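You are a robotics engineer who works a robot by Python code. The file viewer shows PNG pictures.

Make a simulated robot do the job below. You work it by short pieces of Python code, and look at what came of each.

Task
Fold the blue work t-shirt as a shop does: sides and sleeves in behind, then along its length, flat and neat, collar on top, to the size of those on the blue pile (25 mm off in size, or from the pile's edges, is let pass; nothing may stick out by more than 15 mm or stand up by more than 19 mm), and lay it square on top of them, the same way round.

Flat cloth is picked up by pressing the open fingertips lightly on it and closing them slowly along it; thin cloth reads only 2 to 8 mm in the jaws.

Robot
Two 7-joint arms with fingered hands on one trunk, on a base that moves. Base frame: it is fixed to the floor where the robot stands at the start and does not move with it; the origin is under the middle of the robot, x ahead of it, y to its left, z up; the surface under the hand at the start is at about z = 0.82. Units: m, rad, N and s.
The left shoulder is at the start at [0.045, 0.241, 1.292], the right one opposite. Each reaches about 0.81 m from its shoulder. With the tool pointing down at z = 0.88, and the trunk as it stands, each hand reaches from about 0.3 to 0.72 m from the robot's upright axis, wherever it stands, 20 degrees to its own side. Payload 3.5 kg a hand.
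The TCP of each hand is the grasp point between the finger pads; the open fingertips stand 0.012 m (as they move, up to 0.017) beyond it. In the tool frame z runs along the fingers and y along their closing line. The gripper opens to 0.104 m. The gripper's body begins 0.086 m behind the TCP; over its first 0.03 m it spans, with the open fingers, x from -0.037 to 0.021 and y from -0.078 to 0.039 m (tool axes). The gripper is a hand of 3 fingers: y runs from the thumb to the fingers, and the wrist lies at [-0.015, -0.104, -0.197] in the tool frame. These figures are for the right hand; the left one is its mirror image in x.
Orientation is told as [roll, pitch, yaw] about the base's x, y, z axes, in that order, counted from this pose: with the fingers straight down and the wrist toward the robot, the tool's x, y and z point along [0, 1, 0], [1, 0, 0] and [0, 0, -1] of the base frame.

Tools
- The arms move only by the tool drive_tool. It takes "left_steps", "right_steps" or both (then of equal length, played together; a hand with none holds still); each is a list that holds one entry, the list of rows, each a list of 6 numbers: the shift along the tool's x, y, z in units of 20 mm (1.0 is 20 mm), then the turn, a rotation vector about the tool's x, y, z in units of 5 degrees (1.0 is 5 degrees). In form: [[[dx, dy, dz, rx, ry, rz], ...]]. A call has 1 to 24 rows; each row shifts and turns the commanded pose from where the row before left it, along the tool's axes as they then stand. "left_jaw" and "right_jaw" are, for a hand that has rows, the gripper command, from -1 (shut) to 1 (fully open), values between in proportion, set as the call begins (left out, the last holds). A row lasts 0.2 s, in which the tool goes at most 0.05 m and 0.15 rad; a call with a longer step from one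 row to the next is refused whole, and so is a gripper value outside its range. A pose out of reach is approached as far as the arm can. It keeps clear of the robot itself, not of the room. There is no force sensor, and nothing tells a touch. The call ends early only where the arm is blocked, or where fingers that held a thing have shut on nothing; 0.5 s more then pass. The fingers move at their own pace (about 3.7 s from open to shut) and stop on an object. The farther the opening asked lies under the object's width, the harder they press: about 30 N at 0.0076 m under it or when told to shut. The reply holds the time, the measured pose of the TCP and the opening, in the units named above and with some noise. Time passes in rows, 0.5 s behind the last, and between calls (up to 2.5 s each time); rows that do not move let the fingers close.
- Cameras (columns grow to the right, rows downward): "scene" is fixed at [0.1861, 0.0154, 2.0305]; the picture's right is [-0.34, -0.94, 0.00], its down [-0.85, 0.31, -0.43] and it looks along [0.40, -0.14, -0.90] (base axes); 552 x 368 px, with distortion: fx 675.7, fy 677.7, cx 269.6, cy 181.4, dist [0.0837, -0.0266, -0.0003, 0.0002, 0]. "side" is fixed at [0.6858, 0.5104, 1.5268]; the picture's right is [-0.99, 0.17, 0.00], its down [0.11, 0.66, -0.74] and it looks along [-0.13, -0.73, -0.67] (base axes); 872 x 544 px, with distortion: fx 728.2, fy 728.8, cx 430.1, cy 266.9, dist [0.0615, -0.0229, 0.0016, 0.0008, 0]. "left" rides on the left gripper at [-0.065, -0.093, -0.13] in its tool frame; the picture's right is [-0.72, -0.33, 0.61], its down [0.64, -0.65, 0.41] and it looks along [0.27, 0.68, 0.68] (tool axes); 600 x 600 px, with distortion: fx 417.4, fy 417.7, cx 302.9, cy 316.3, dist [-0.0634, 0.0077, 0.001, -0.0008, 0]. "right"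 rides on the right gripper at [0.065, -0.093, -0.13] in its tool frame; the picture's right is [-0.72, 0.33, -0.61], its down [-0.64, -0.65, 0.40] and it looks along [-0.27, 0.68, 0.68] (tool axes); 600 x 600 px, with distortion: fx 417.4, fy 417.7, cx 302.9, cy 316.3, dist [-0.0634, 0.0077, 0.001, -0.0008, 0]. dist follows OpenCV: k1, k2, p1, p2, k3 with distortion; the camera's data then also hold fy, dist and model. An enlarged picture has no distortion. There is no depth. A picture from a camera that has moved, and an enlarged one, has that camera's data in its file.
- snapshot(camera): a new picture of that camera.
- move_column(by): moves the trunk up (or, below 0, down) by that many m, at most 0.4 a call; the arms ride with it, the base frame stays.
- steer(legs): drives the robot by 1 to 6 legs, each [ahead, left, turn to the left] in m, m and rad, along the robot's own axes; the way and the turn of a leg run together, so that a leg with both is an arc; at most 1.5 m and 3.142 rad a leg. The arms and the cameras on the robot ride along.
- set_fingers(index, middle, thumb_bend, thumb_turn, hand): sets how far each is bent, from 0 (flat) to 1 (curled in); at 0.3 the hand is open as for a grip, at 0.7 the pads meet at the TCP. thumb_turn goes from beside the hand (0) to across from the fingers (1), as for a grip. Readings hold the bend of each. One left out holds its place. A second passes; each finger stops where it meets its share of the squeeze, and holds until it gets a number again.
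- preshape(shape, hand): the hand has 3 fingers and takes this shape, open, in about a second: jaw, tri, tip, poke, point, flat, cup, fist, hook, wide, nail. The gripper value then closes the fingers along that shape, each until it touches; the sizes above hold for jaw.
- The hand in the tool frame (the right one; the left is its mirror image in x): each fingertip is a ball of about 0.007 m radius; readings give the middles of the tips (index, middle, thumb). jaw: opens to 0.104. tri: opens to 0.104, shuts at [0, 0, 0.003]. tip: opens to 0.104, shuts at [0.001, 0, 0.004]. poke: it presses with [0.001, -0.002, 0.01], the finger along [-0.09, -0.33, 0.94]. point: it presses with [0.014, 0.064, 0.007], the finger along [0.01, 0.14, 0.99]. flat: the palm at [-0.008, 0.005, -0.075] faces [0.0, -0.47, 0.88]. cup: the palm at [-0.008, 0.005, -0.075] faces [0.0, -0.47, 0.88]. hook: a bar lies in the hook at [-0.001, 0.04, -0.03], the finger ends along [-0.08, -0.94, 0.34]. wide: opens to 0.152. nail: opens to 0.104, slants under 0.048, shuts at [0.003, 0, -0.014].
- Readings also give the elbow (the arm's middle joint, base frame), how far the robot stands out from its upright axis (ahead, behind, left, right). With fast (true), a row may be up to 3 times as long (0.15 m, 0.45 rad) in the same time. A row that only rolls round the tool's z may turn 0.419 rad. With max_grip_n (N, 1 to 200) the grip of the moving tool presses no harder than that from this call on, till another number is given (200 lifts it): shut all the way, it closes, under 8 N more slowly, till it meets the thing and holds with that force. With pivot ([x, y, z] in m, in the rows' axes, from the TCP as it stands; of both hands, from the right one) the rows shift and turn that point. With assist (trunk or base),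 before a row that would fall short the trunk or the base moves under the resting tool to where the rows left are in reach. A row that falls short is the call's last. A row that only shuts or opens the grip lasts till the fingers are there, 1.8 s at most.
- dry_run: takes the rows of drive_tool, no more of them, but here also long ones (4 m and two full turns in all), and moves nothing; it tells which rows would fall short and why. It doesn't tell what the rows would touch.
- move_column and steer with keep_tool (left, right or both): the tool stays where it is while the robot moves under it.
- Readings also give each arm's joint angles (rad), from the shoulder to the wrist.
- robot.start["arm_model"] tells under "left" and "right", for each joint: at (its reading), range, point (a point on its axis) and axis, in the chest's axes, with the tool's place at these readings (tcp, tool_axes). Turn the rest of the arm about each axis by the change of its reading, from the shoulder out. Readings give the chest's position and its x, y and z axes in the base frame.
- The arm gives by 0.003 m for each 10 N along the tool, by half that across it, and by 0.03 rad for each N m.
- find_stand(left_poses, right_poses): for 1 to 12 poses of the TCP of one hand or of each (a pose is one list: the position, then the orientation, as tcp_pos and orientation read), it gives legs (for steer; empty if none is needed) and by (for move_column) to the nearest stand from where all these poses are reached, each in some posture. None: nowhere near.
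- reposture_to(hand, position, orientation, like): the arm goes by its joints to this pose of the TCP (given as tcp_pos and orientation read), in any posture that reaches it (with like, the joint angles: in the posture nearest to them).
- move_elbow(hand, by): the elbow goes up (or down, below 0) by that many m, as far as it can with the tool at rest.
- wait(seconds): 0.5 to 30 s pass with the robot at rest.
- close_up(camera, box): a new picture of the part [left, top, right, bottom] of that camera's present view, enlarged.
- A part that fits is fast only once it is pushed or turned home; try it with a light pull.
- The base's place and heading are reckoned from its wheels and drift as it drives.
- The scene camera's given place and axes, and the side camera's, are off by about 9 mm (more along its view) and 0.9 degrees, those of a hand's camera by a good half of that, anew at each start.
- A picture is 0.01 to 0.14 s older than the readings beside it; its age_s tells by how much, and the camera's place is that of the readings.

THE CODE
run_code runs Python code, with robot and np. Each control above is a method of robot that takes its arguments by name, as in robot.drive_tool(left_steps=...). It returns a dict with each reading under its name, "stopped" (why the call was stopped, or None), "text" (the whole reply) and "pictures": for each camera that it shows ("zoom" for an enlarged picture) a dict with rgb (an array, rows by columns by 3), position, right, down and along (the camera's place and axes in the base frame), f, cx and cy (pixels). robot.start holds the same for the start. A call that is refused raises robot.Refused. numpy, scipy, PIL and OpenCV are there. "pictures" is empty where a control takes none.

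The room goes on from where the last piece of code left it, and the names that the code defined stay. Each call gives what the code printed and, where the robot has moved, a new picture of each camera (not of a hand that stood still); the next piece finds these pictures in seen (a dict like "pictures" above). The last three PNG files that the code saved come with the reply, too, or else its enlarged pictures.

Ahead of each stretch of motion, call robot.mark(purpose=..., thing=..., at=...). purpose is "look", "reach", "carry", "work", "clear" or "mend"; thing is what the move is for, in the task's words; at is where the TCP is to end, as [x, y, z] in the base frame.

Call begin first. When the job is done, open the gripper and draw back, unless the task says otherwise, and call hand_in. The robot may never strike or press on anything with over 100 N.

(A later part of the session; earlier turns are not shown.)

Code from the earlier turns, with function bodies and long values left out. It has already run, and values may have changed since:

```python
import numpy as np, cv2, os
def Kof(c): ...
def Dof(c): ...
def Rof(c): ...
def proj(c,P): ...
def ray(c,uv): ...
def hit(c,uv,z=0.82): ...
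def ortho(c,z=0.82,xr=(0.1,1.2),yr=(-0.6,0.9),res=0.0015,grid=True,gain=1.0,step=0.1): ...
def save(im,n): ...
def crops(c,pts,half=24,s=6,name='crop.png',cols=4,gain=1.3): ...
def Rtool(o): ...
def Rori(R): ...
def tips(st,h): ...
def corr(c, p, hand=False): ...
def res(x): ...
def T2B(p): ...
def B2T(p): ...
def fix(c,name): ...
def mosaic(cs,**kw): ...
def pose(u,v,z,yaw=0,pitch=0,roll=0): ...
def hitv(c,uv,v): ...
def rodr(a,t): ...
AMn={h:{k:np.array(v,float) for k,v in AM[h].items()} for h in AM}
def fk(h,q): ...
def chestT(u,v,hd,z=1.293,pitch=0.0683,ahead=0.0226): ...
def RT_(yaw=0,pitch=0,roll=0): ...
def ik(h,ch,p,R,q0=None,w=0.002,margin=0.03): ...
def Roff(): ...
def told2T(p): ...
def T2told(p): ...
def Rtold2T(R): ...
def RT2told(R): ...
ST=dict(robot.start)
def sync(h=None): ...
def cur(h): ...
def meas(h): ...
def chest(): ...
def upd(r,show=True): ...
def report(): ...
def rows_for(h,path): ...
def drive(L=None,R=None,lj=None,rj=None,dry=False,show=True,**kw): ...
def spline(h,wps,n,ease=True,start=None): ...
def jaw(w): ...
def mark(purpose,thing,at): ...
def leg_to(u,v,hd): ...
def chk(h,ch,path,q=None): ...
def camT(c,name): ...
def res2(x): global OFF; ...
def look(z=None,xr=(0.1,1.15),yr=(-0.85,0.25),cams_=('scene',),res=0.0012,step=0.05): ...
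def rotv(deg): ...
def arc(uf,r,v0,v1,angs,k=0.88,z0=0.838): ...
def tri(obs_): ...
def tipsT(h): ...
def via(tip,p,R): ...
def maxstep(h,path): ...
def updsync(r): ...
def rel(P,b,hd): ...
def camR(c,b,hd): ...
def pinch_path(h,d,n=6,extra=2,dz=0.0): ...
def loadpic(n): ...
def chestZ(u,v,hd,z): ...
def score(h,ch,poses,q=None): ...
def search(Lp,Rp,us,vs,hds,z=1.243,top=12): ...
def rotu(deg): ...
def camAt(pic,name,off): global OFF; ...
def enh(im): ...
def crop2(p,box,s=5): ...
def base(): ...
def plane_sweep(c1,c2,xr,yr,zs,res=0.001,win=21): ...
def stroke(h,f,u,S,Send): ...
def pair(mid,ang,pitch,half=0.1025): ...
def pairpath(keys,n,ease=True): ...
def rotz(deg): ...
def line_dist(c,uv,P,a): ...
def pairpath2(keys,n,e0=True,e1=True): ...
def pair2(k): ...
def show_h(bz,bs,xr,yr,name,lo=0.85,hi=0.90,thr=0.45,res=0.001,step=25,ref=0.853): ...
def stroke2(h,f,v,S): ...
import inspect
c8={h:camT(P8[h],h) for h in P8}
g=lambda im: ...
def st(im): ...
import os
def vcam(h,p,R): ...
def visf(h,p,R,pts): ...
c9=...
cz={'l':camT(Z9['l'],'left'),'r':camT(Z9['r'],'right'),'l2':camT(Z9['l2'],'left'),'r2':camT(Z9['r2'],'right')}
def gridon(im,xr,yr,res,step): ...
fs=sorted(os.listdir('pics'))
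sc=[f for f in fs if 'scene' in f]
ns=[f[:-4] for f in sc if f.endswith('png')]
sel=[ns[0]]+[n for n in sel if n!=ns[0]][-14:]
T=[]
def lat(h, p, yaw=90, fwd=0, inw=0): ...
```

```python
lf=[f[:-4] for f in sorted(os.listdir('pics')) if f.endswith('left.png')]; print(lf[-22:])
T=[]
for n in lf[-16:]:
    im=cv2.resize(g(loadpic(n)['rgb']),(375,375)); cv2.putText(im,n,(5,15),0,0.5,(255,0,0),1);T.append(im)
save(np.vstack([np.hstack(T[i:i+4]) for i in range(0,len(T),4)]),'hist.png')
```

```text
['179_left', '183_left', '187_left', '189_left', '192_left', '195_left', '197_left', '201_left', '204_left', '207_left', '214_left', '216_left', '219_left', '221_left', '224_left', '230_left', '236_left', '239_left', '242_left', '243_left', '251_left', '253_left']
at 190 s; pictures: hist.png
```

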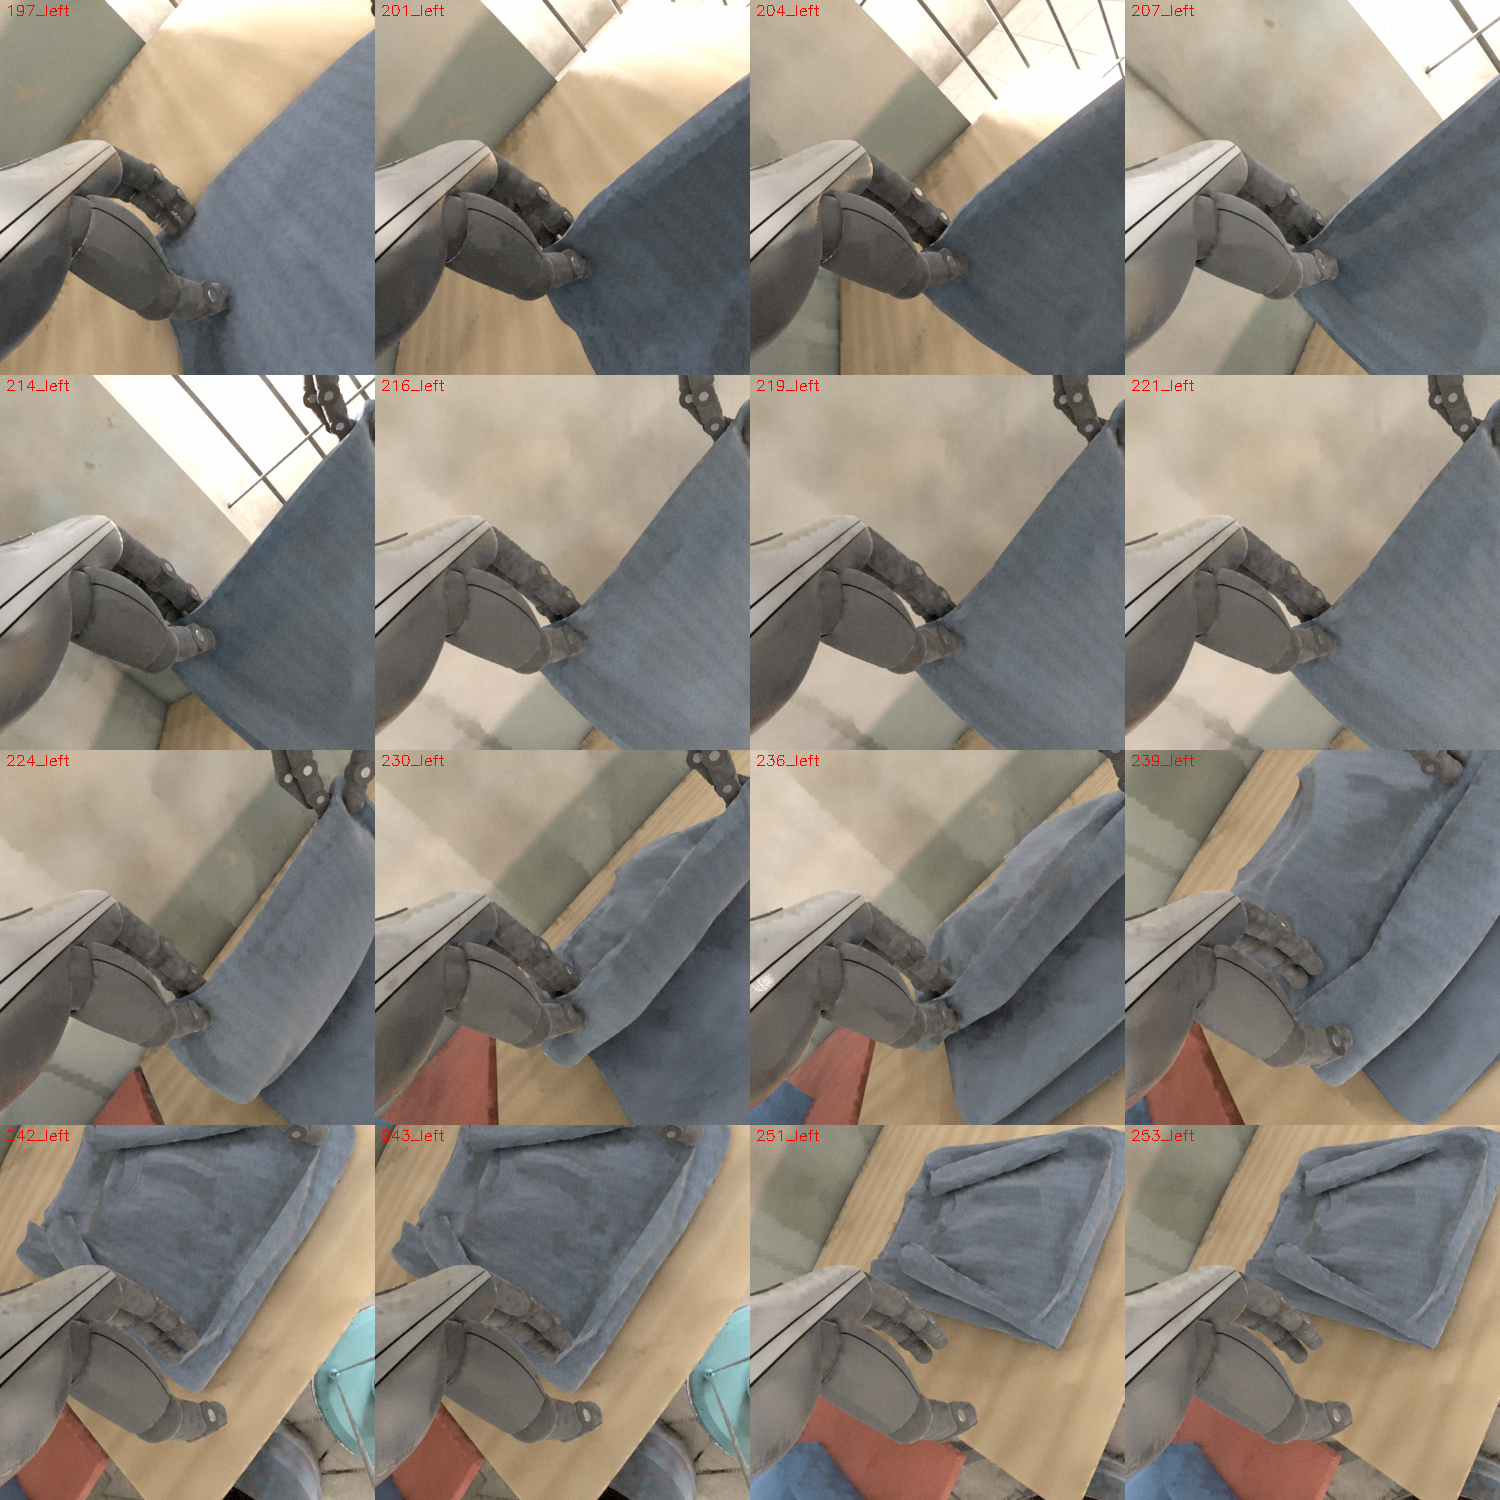

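```python
c236=camT(loadpic('236_left'),'left')
print('red corner',tri([(c8['left'],(172,525)),(c9['left'],(345,527))]))
print('blue corner',tri([(c236,((785-750)*1.6,(1082-750)*1.6)),(c9['left'],(112,508))]))
print('blue corner b',tri([(c236,((812-750)*1.6,(1097-750)*1.6)),(c9['left'],(112,508))]))
print('blue corner c',tri([(c236,((785-750)*1.6,(1082-750)*1.6)),(c9['left'],(75,508))]))
save(np.hstack([g(c236['rgb']),g(c9['left']['rgb'])]),'z.png')
```

```text
red corner (array([0.4688, 0.5261, 0.7916]), [[2.0, 2.2], [-2.3, -2.0]])
blue corner (array([0.6562, 0.6077, 0.8913]), [[-5.3, 12.5], [-3.5, -10.5]])
blue corner b (array([0.7314, 0.6677, 0.8252]), [[-1.2, 3.9], [-1.3, -3.1]])
blue corner c (array([0.7146, 0.6544, 0.8836]), [[-0.9, 2.6], [-0.9, -2.2]])
at 190 s; pictures: z.png
```

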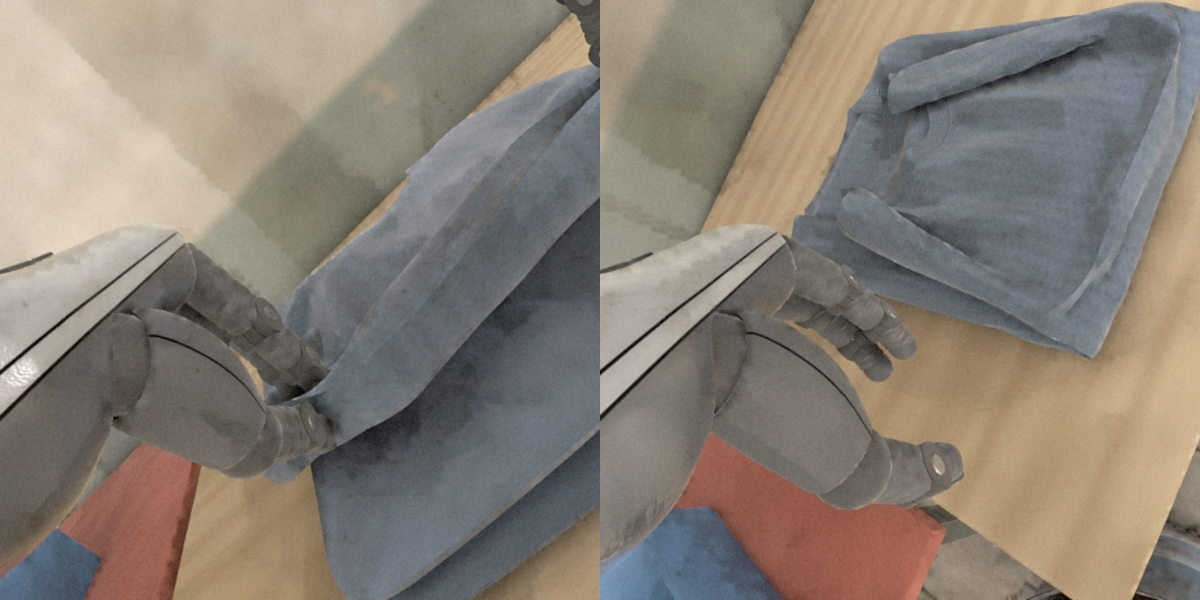

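```python
gl=lat('left',[0.60,0.335,0.955],92,5,0);gr=lat('right',[0.60,0.115,0.955],92,5,0)
L=spline('left',[gl],12);R=spline('right',[gr],12)
t=robot.dry_run(left_steps=[rows_for('left',L)[0]],right_steps=[rows_for('right',R)[0]])['text'];print(t)
for cz_ in (1.449,1.3,1.205):
    ch=chestZ(0.109,0.2,0,cz_) if cz_<1.4 else chest()
    chk('left',ch,[gl],np.array(ST['left_joint angles']));chk('right',ch,[gr],np.array(ST['right_joint angles']))
if t.startswith('every'):
    mark('mend','blue work t-shirt, shoulders',gr[0])
    drive(L,R,lj=jaw(0.034),rj=jaw(0.034),show=False)
    r=robot.move_column(by=-0.245,keep_tool='both'); print(r['text'][:300]); updsync(r); report()
```

```text
every row is in reach
left fingertips at the last pose, as now bent (base frame): [[0.434, 0.501, 0.951], [0.45, 0.506, 0.953], [0.419, 0.558, 0.953]]
right fingertips at the last pose, as now bent (base frame): [[0.494, 0.349, 0.951], [0.509, 0.356, 0.952], [0.522, 0.298, 0.952]]
left [0.6   0.335 0.955] [  5.   0. -92.] err 0.2 q [ 0.72  0.28 -0.73  0.85  1.3  -1.15 -1.53] elbow [0.34 0.5  1.24] wrist [0.6  0.44 1.15]
right [0.6   0.115 0.955] [-5.  0. 92.] err 0.2 q [ 0.73  0.15 -0.69  0.81  1.19 -1.14 -1.48] elbow [ 0.35 -0.07  1.24] wrist [0.6  0.01 1.15]
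left [0.6   0.335 0.955] [  5.   0. -92.] err 0.1 q [ 0.85  0.53 -0.78  1.46  1.37 -1.34 -1.06] elbow [0.36 0.57 1.12] wrist [0.6  0.44 1.15]
right [0.6   0.115 0.955] [-5.  0. 92.] err 0.1 q [ 0.84  0.39 -0.76  1.44  1.25 -1.37 -0.99] elbow [ 0.37 -0.14  1.11] wrist [0.6  0.01 1.15]
left [0.6   0.335 0.955] [  5.   0. -92.] err 0.1 q [ 1.01  0.59 -0.72  1.69  1.45 -1.5  -0.83] elbow [0.39 0.59 1.05] wrist [0.6  0.44 1.15]
right [0.6   0.115 0.955] [-5.  0. 92.] err 0.1 q [ 1.    0.44 -0.71  1.67  1.32 -1.53 -0.76] elbow [ 0.4  -0.15  1.04] wrist [0.6  0.01 1.15]
time: 196.9
left_tcp_pos: [0.4291, 0.5301, 0.9569]
left_orientation: [0.087, 0.002, -1.23]
left_gripper_width: 0.0337
left_shape: jaw
left_bend: [0.57, 0.57, 0.57, 1.0]
left_fingertips: [[-0.0064, 0.0237, 0.0045], [0.0105, 0.0239, 0.0039], [0.0003, -0.0258, 0.003]]
left_joint angles: [1.222, 0.738, 
t 196.9 stopped None
left T [0.5995 0.3355 0.9569] rpy [  5.    0.1 -92. ] meas-cmd mm [0. 0. 0.] w 0.0337 elbow [0.397 0.624 1.104] bend [0.57, 0.57, 0.57, 1.0]
    tips [[-0.0064, 0.0237, 0.0045], [0.0105, 0.0239, 0.0039], [0.0003, -0.0258, 0.003]] q [1.222, 0.738, -1.047, 1.695, 1.639, -1.272, -0.822]
right T [0.5994 0.1147 0.9561] rpy [-4.9  0.4 91.7] meas-cmd mm [0. 0. 0.] w 0.0326 elbow [ 0.414 -0.185  1.085] bend [0.56, 0.57, 0.57, 1.0]
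    tips [[0.006, 0.024, 0.0044], [-0.0115, 0.0232, 0.0042], [-0.0003, -0.0249, 0.0031]] q [1.19, 0.572, -0.998, 1.67, 1.504, -1.318, -0.714]
base [0.109 0.2  ] -0.2 out [0.54, 0.24, 0.5, 0.46] chest [0.155 0.2   1.204] pitch 7.4
t 196.9 stopped None
left T [0.5995 0.3355 0.9569] rpy [  5.    0.1 -92. ] meas-cmd mm [0. 0. 0.] w 0.0337 elbow [0.397 0.624 1.104] bend [0.57, 0.57, 0.57, 1.0]
    tips [[-0.0064, 0.0237, 0.0045], [0.0105, 0.0239, 0.0039], [0.0003, -0.0258, 0.003]] q [1.222, 0.738, -1.047, 1.695, 1.639, -1.272, -0.822]
right T [0.5994 0.1147 0.9561] rpy [-4.9  0.4 91.7] meas-cmd mm [0. 0. 0.] w 0.0326 elbow [ 0.414 -0.185  1.085] bend [0.56, 0.57, 0.57, 1.0]
    tips [[0.006, 0.024, 0.0044], [-0.0115, 0.0232, 0.0042], [-0.0003, -0.0249, 0.0031]] q [1.19, 0.572, -0.998, 1.67, 1.504, -1.318, -0.714]
base [0.109 0.2  ] -0.2 out [0.54, 0.24, 0.5, 0.46] chest [0.155 0.2   1.204] pitch 7.4
at 197 s; pictures: scene, right, left, side
```

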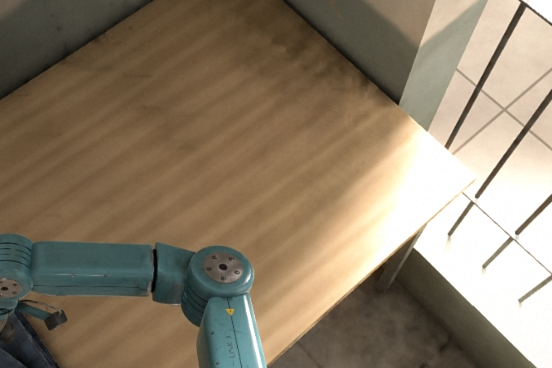

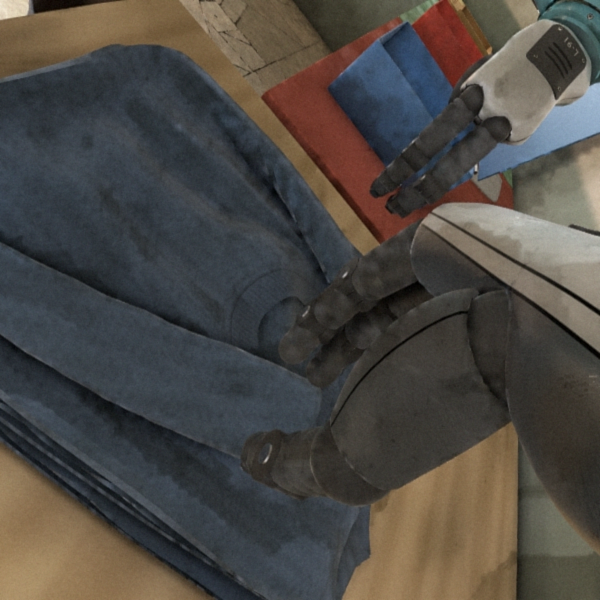

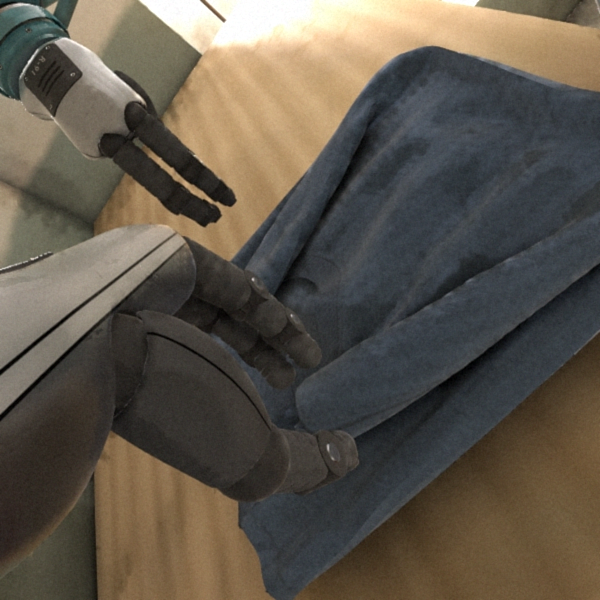

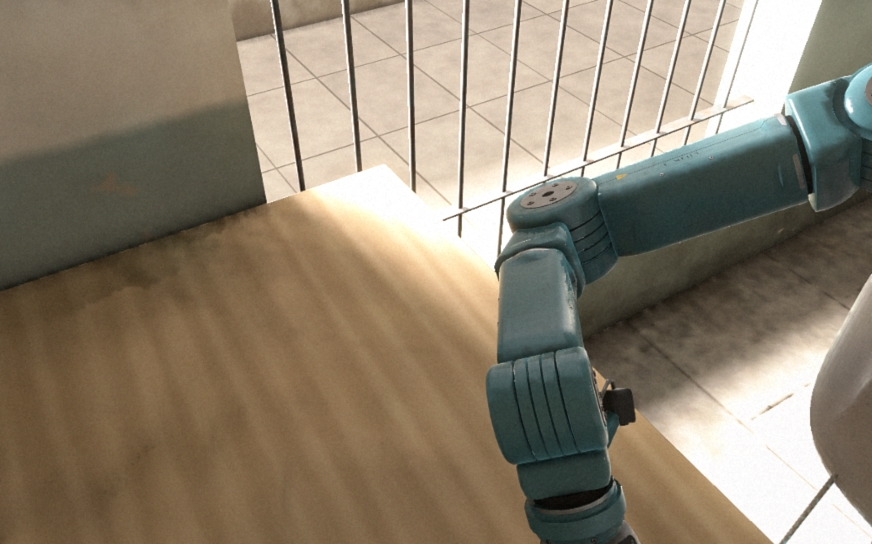

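```python
P10={h:robot.snapshot(camera=h)['pictures'][h] for h in ('left','right')}
c10={h:camT(P10[h],h) for h in P10}
X=(0.56,0.72);Y=(0.08,0.37)
cams=[('8L',c8['left']),('8R',c8['right']),('9L',cz['l']),('9R',cz['r']),('10L',c10['left']),('10R',c10['right'])]
T=[]
for n,c in cams:
    print(n,np.round(c['position'],3))
    im=gridon(st(ortho(c,z=0.89,xr=X,yr=Y,res=0.0005,grid=False)),X,Y,0.0005,0.02); cv2.putText(im,n,(40,40),0,0.7,(255,0,0),2);T.append(im)
save(np.vstack([np.hstack(T[i:i+2]) for i in range(0,6,2)]),'o1.png')
```

```text
8L [0.326 0.262 1.081]
8R [0.328 0.16  1.073]
9L [0.325 0.388 1.15 ]
9R [0.33  0.033 1.144]
10L [0.524 0.434 1.085]
10R [0.529 0.022 1.08 ]
at 197 s; pictures: o1.png
```

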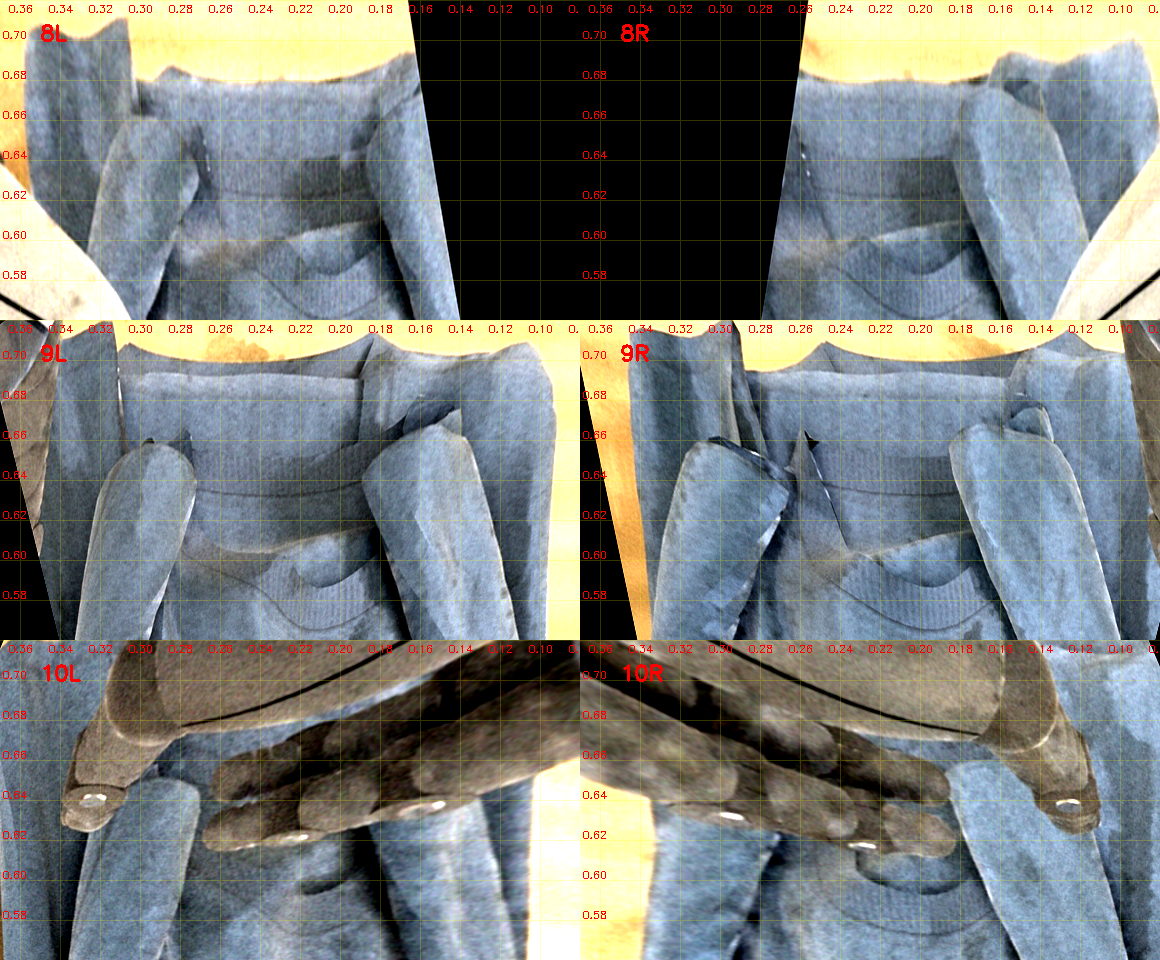

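```python
def lat2(h,p,yaw=90,fwd=0,inw=0):
    s=1 if h=='right' else -1
    return (np.array(p,float), rotv(-fwd)@rotz(s*(yaw-90))@rotu(s*inw)@rotz(s*90)@RT_(0))
g1=lat2('right',[0.632,0.184,0.925],100,0,-30); g2=lat2('right',[0.632,0.183,0.892],100,0,-35)
print(g2[0]+g2[1]@np.array([-0.003,0.0236,0.004]),g2[0]+g2[1]@np.array([0,-0.025,0.003]))
R=spline('right',[g1,g2],10);L=spline('left',[lat2('left',[0.59,0.39,0.945],92,5,0)],5);L+= [L[-1]]*5
t=robot.dry_run(left_steps=[rows_for('left',L)[0]],right_steps=[rows_for('right',R)[0]])['text'];print(t)
chk('right',chest(),[g1,g2],np.array(ST['right_joint angles']))
if t.startswith('every'):
    mark('mend','blue work t-shirt, right shoulder',g2[0])
    drive(L,R)
    def both(name='b.png'):
        P={h:robot.snapshot(camera=h)['pictures'][h] for h in ('left','right')}
        save(np.hstack([g(P['left']['rgb']),g(P['right']['rgb'])]),name)
        return {h:camT(P[h],h) for h in P}
    z=robot.close_up(camera='right',box=[150,230,450,530])['pictures']['zoom']
    z2=robot.close_up(camera='left',box=[130,100,430,400])['pictures']['zoom']
    save(np.hstack([st(z2['rgb']),st(z['rgb'])]),'z.png')
```

```text
[0.63199586 0.20029979 0.87518699] [0.63585491 0.16113773 0.90388195]
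every row is in reach
left fingertips at the last pose, as now bent (base frame): [[0.403, 0.553, 0.939], [0.419, 0.558, 0.941], [0.392, 0.601, 0.941]]
right fingertips at the last pose, as now bent (base frame): [[0.501, 0.412, 0.875], [0.515, 0.421, 0.875], [0.527, 0.382, 0.903]]
right [0.632 0.184 0.925] [ -0.  30. 100.] err 0.0 q [ 1.44  0.02 -1.3   1.06  1.3  -1.58 -0.76] elbow [ 0.47 -0.02  1.13] wrist [0.65 0.19 1.15]
right [0.632 0.183 0.892] [ -0.  35. 100.] err 0.0 q [ 1.41 -0.04 -1.37  0.98  1.24 -1.55 -0.77] elbow [ 0.46 -0.    1.12] wrist [0.64 0.21 1.11]
t 199.3 stopped None
left T [0.5896 0.3899 0.9442] rpy [  4.9   0.1 -92. ] meas-cmd mm [-0.4 -0.1 -0.8] w 0.0337 elbow [0.367 0.655 1.103] bend [0.57, 0.57, 0.57, 1.0]
    tips [[-0.0064, 0.0237, 0.0045], [0.0105, 0.0239, 0.0039], [0.0003, -0.0258, 0.003]] q [1.15, 0.874, -0.998, 1.719, 1.703, -1.278, -0.944]
right T [0.6323 0.1834 0.8915] rpy [-1.000e-01  3.500e+01  1.001e+02] meas-cmd mm [ 0.3  0.4 -0.5] w 0.0326 elbow [ 0.466 -0.004  1.126] bend [0.57, 0.57, 0.57, 1.0]
    tips [[0.006, 0.024, 0.0044], [-0.0115, 0.0232, 0.0042], [-0.0003, -0.0249, 0.0031]] q [1.435, -0.033, -1.415, 0.977, 1.283, -1.529, -0.763]
base [0.109 0.2  ] -0.2 out [0.58, 0.24, 0.53, 0.3] chest [0.156 0.2   1.203] pitch 7.4
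at 199 s; pictures: scene, right, left, side, z.png
```

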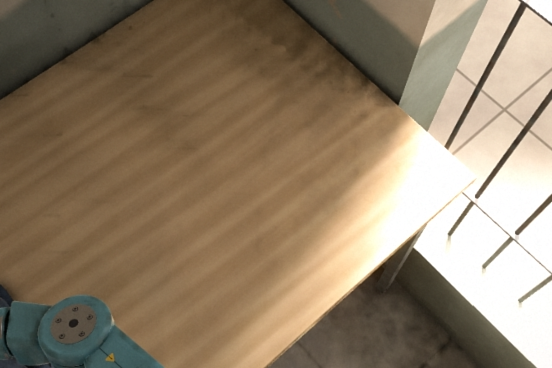

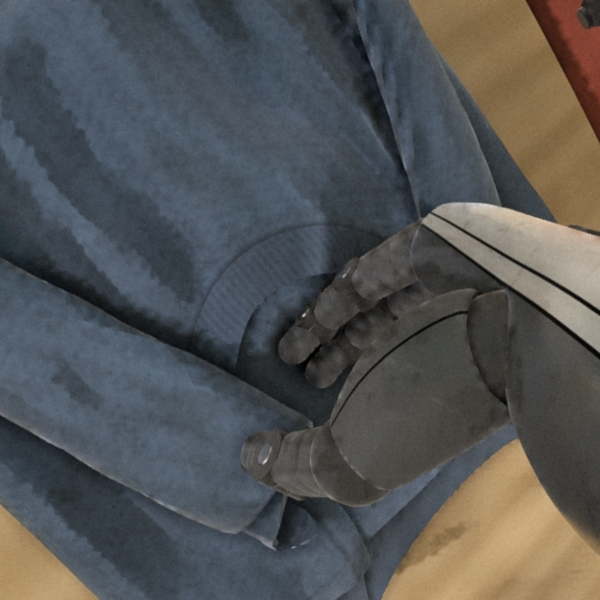

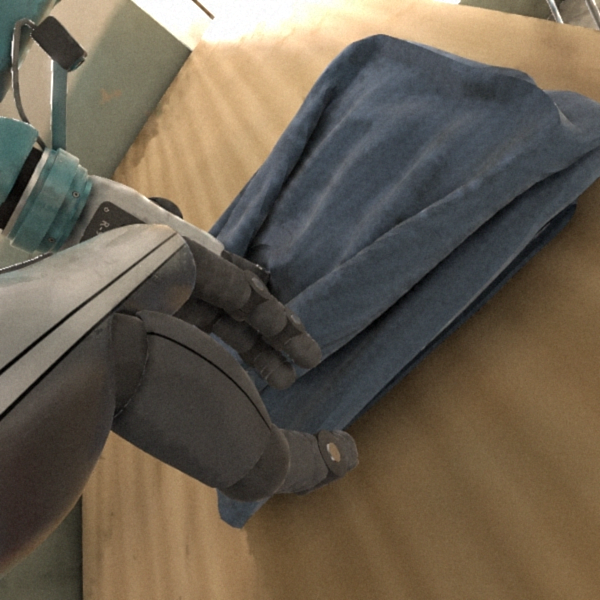

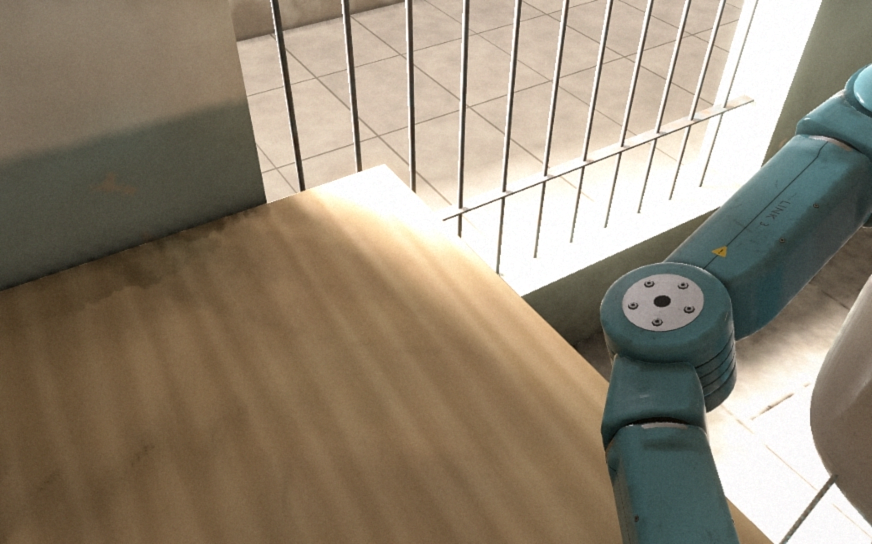

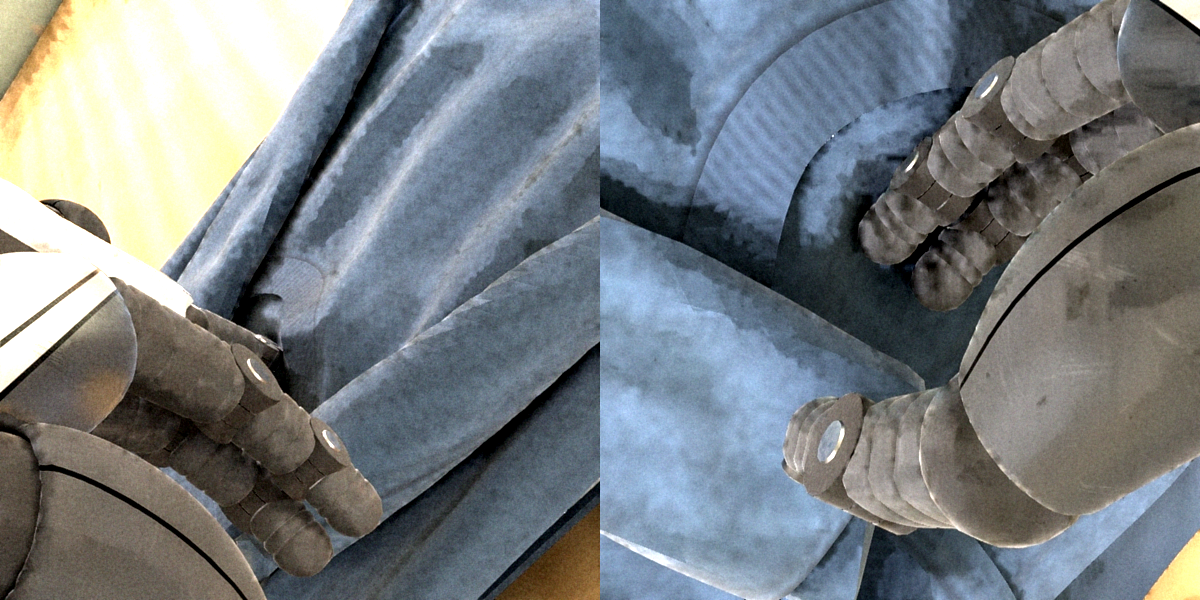

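```python
g3=lat2('right',[0.6345,0.163,0.891],100,0,-35)
R=spline('right',[g3],4)
drive(None,R,show=False)
z=robot.close_up(camera='right',box=[150,230,450,530])['pictures']['zoom']
z2=robot.close_up(camera='left',box=[170,170,370,370])['pictures']['zoom']
save(np.hstack([st(z2['rgb']),st(z['rgb'])]),'z.png')
```

```text
at 201 s; pictures: scene, right, side, z.png
```

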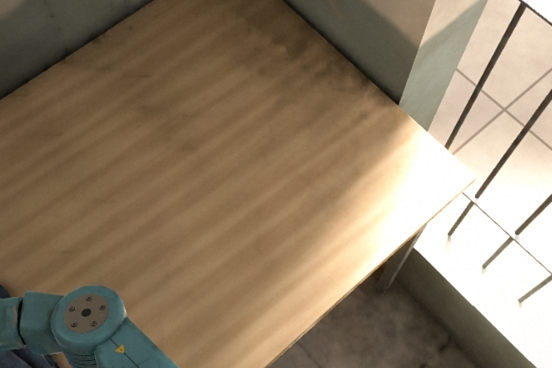

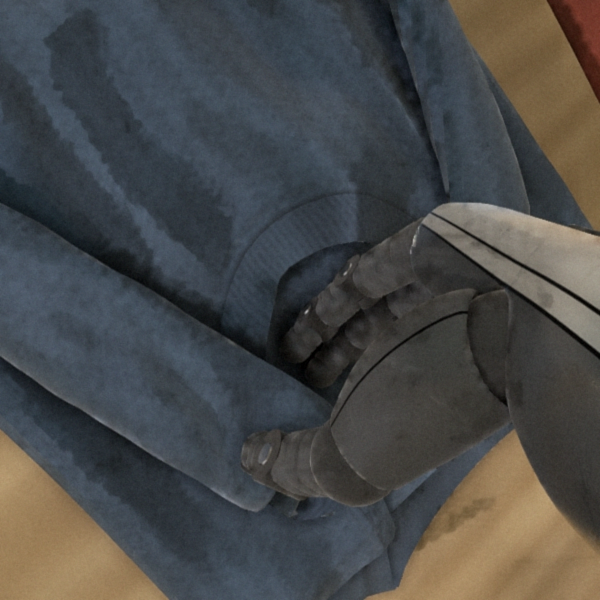

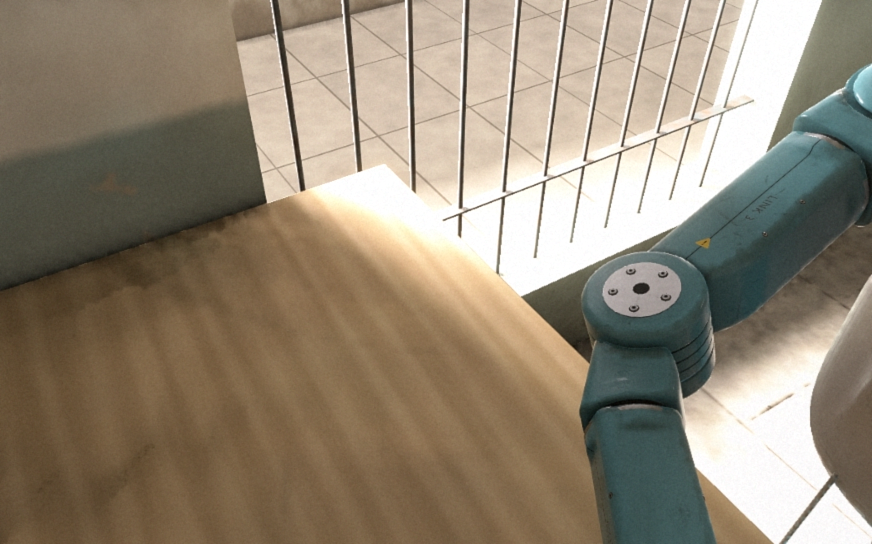

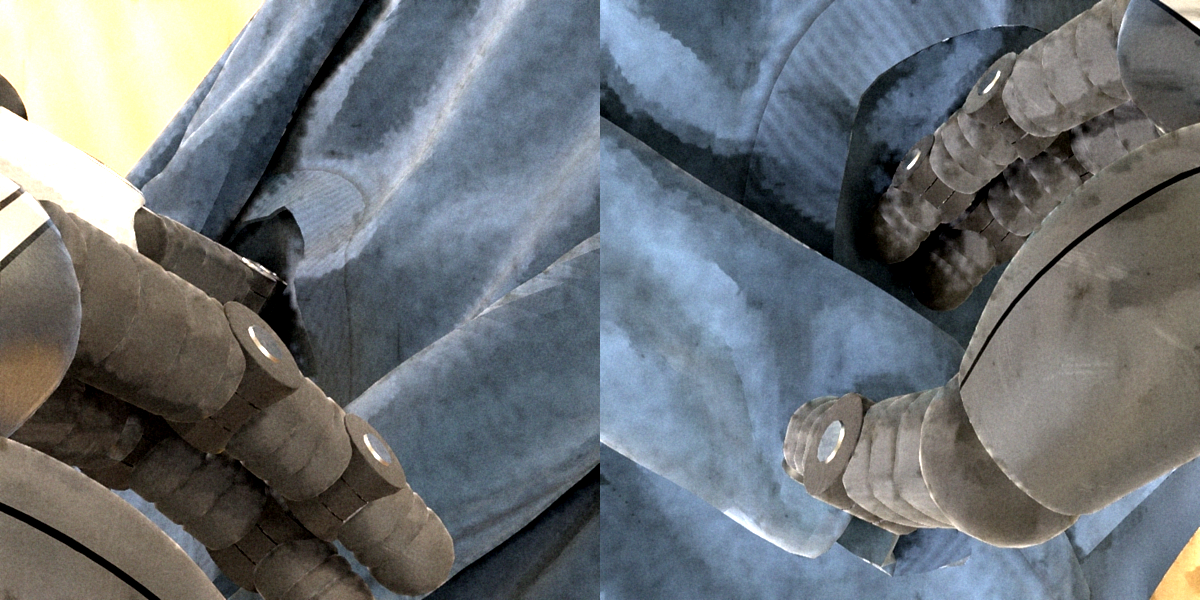

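```python
rf=[f[:-4] for f in sorted(os.listdir('pics')) if f.endswith('right.png')]; print(rf[-4:])
X=(0.56,0.72);Y=(0.08,0.28)
T=[]
for n in rf[-2:]:
    c=camT(loadpic(n),'right'); print(np.round(c['position'],3))
    T.append(gridon(st(ortho(c,z=0.888,xr=X,yr=Y,res=0.00035,grid=False)),X,Y,0.00035,0.02))
save(np.hstack(T),'o1.png'); print(np.round(tipsT('right'),4))
```

```text
['261_right', '263_right', '268_right', '272_right']
[0.571 0.172 1.05 ]
[0.573 0.152 1.049]
[[0.6254 0.1792 0.8735]
 [0.6427 0.1818 0.8742]
 [0.6385 0.1416 0.9026]]
at 201 s; pictures: o1.png
```

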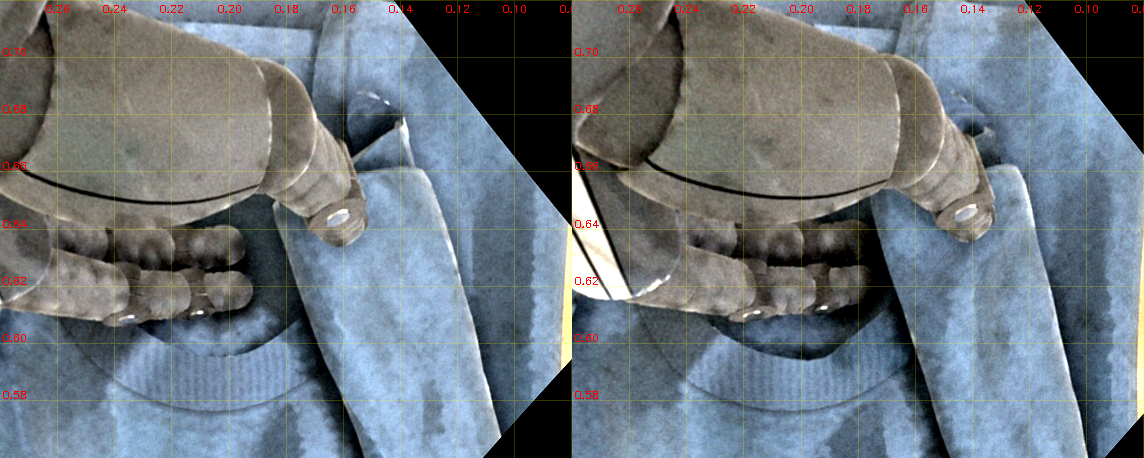

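```python
p,Rr=cur('right')
R=[(p+np.array([0.001,-0.007,0.0005])*min(1,(i+1)/4),Rr) for i in range(8)]
drive(None,R,rj=-1)
z=robot.close_up(camera='right',box=[150,230,450,530])['pictures']['zoom']
z2=robot.close_up(camera='left',box=[170,170,370,370])['pictures']['zoom']
save(np.hstack([st(z2['rgb']),st(z['rgb'])]),'z.png')
```

```text
t 206.3 stopped None
left T [0.5897 0.39   0.9443] rpy [  4.9   0.1 -92. ] meas-cmd mm [-0.3  0.  -0.7] w 0.0337 elbow [0.367 0.655 1.103] bend [0.57, 0.57, 0.57, 1.0]
    tips [[-0.0064, 0.0237, 0.0045], [0.0105, 0.0239, 0.0039], [0.0003, -0.0258, 0.003]] q [1.15, 0.874, -0.998, 1.719, 1.703, -1.278, -0.946]
right T [0.6352 0.1571 0.8911] rpy [-1.000e-01  3.500e+01  1.002e+02] meas-cmd mm [-0.3  1.1 -0.4] w 0.0 elbow [ 0.467 -0.029  1.123] bend [0.7, 0.7, 0.7, 1.0]
    tips [[0.0059, 0.003, 0.004], [-0.0072, 0.0032, 0.0056], [0.0001, -0.0118, 0.0041]] q [1.426, 0.051, -1.405, 1.058, 1.283, -1.538, -0.77]
base [0.109 0.2  ] -0.2 out [0.58, 0.24, 0.53, 0.3] chest [0.156 0.2   1.203] pitch 7.4
at 207 s; pictures: scene, right, side, z.png
```

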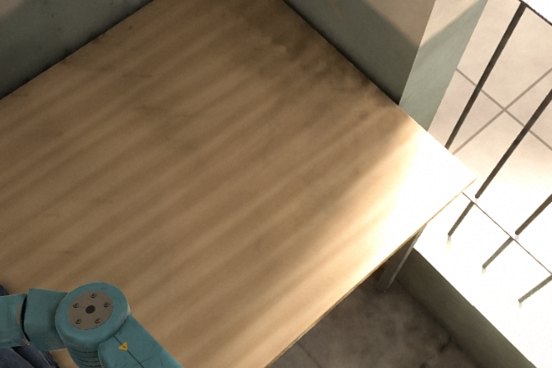

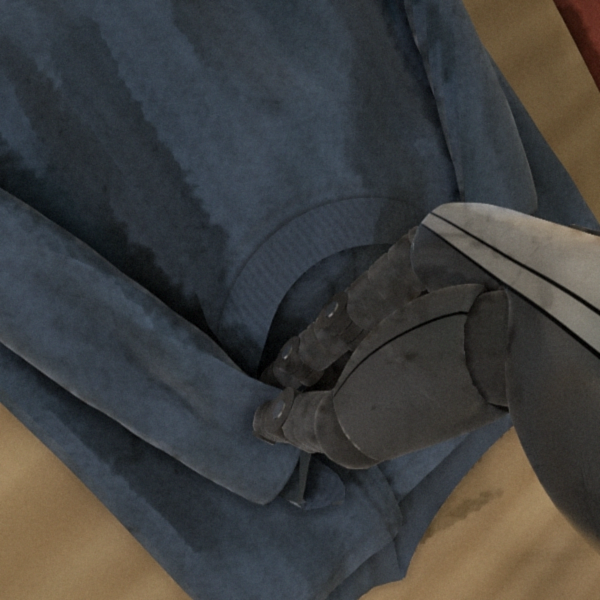

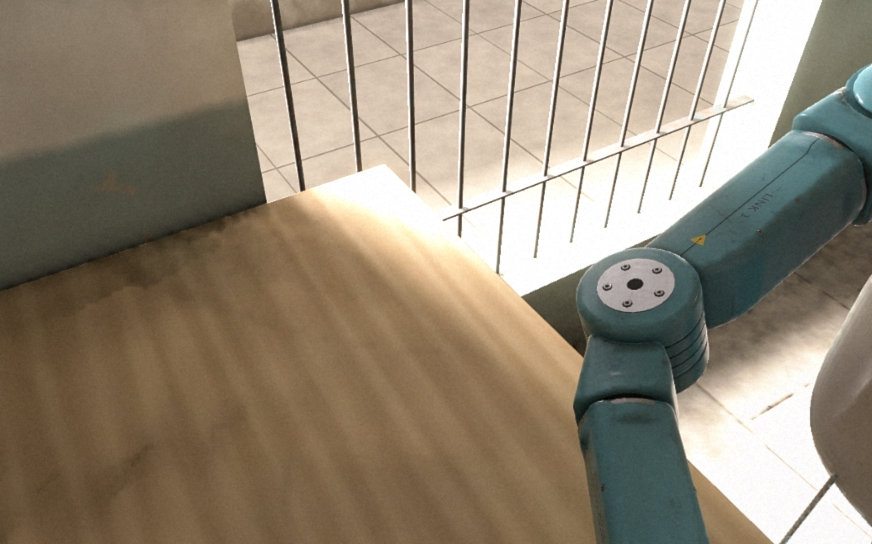

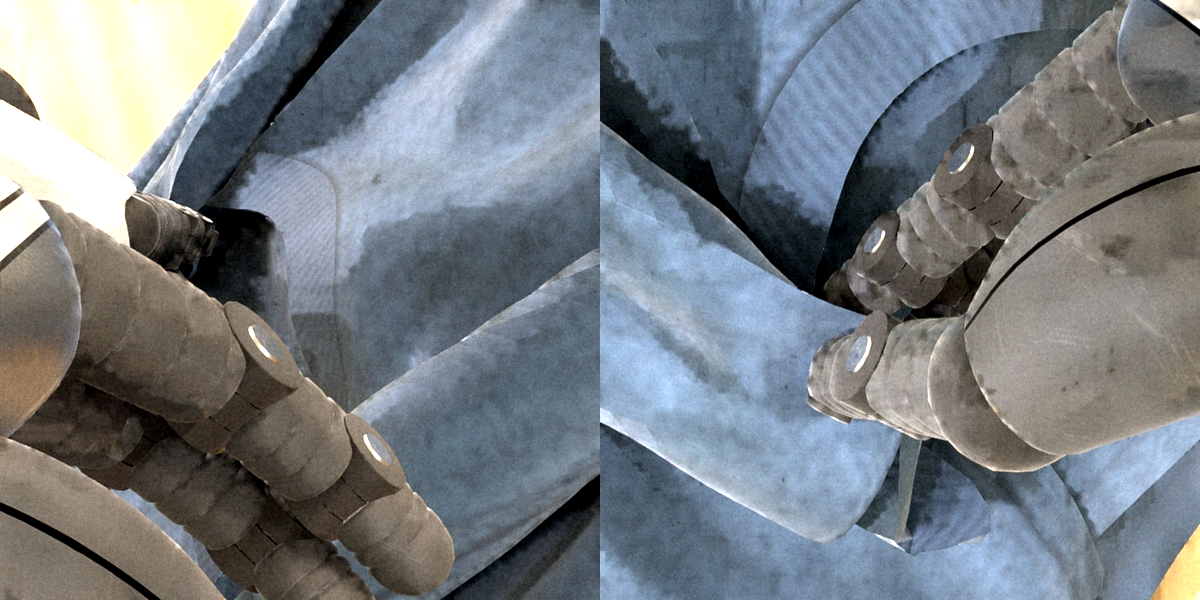

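```python
R=spline('right',[lat2('right',[0.638,0.143,0.914],100,0,-20),lat2('right',[0.642,0.118,0.925],97,3,-3),lat2('right',[0.646,0.093,0.922],94,5,12)],10)
print(maxstep('right',R))
mark('mend','blue work t-shirt, right shoulder',R[-1][0])
drive(None,R,show=False)
z=robot.close_up(camera='right',box=[120,200,480,560])['pictures']['zoom']
z2=robot.close_up(camera='left',box=[100,80,400,380])['pictures']['zoom']
save(np.hstack([st(z2['rgb']),st(z['rgb'])]),'z.png')
```

```text
(np.float64(0.0108), np.float64(0.112))
at 210 s; pictures: scene, right, side, z.png
```

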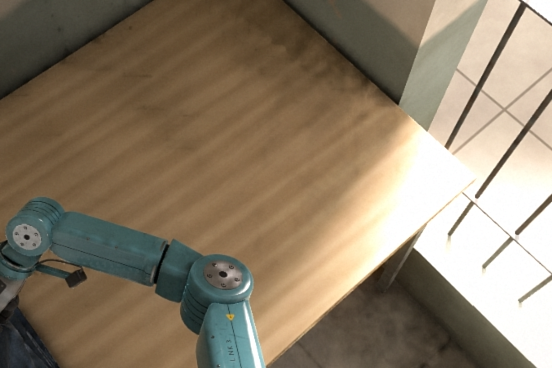

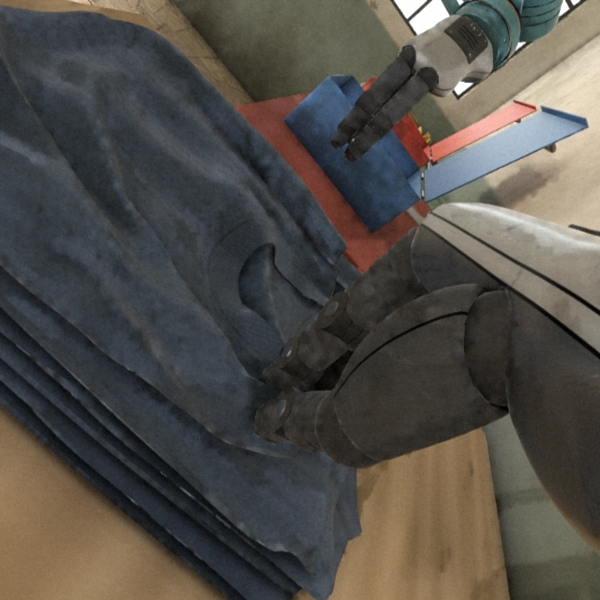

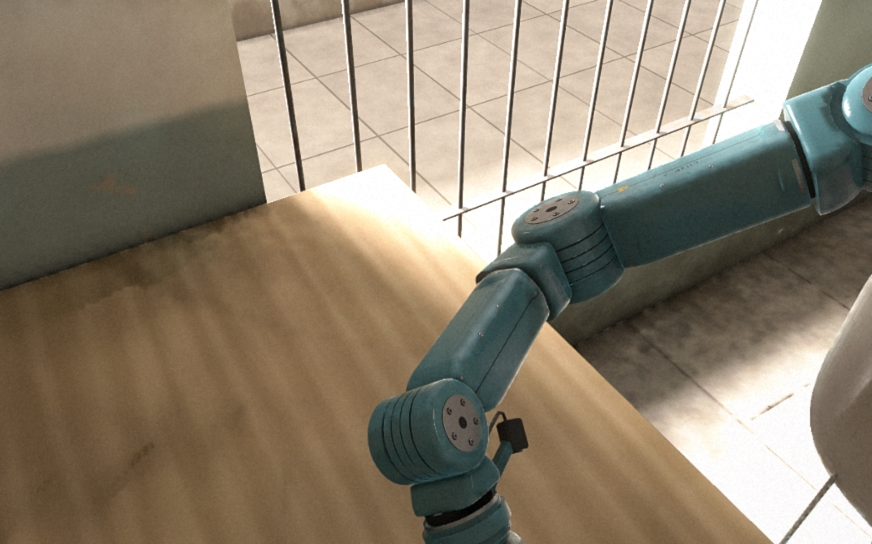

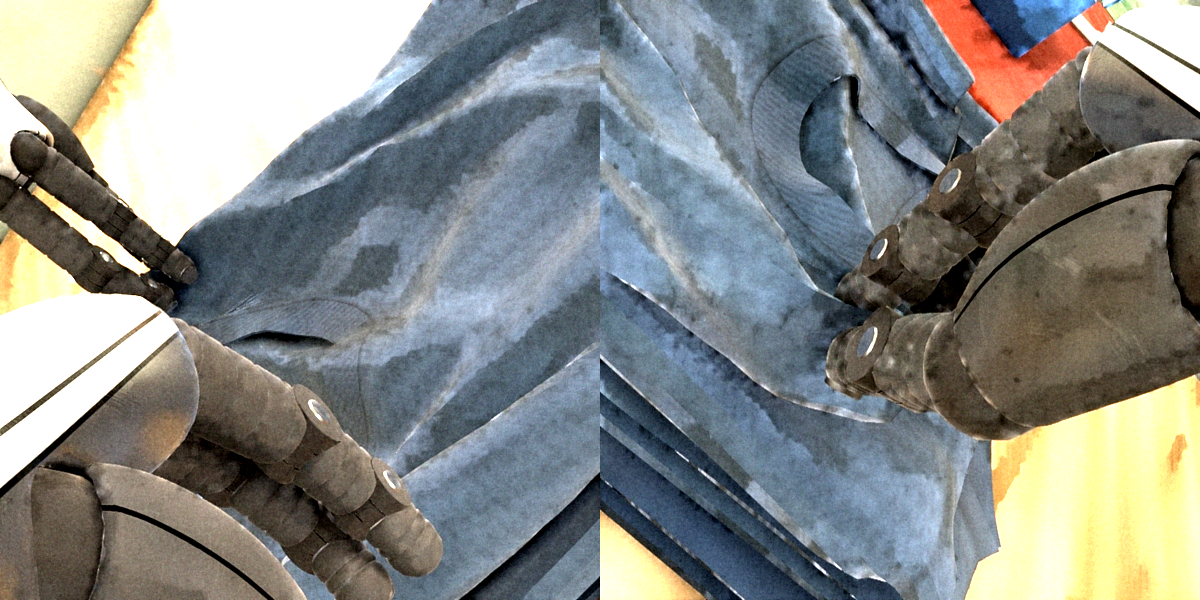

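```python
z=robot.close_up(camera='right',box=[190,320,350,480])['pictures']['zoom']
z2=robot.close_up(camera='left',box=[140,160,260,280])['pictures']['zoom']
save(np.hstack([st(z2['rgb']),st(z['rgb'])]),'z.png')
c11=both()
X=(0.38,0.80);Y=(0.03,0.40)
save(np.hstack([gridon(st(ortho(c11[h],z=0.878,xr=X,yr=Y,res=0.0006,grid=False)),X,Y,0.0006,0.04) for h in ('left','right')]),'o1.png')
report()
```

```text
t 209.0 stopped None
left T [0.5897 0.39   0.9443] rpy [  4.9   0.1 -92. ] meas-cmd mm [-0.3 -0.  -0.7] w 0.0337 elbow [0.367 0.655 1.103] bend [0.57, 0.57, 0.57, 1.0]
    tips [[-0.0064, 0.0237, 0.0045], [0.0105, 0.0239, 0.0039], [0.0003, -0.0258, 0.003]] q [1.15, 0.874, -0.998, 1.719, 1.703, -1.278, -0.946]
right T [0.6461 0.0934 0.9217] rpy [ -5.3 -11.8  95.1] meas-cmd mm [ 0.1  0.4 -0.3] w 0.0 elbow [ 0.41  -0.179  1.069] bend [0.7, 0.71, 0.69, 1.0]
    tips [[0.0073, 0.0034, 0.0038], [-0.0118, 0.0027, 0.0052], [0.0006, -0.0108, 0.0035]] q [1.126, 0.548, -0.941, 1.323, 1.752, -1.248, -1.178]
base [0.109 0.2  ] -0.2 out [0.6, 0.24, 0.53, 0.46] chest [0.156 0.2   1.203] pitch 7.4
at 210 s; pictures: z.png, b.png, o1.png
```

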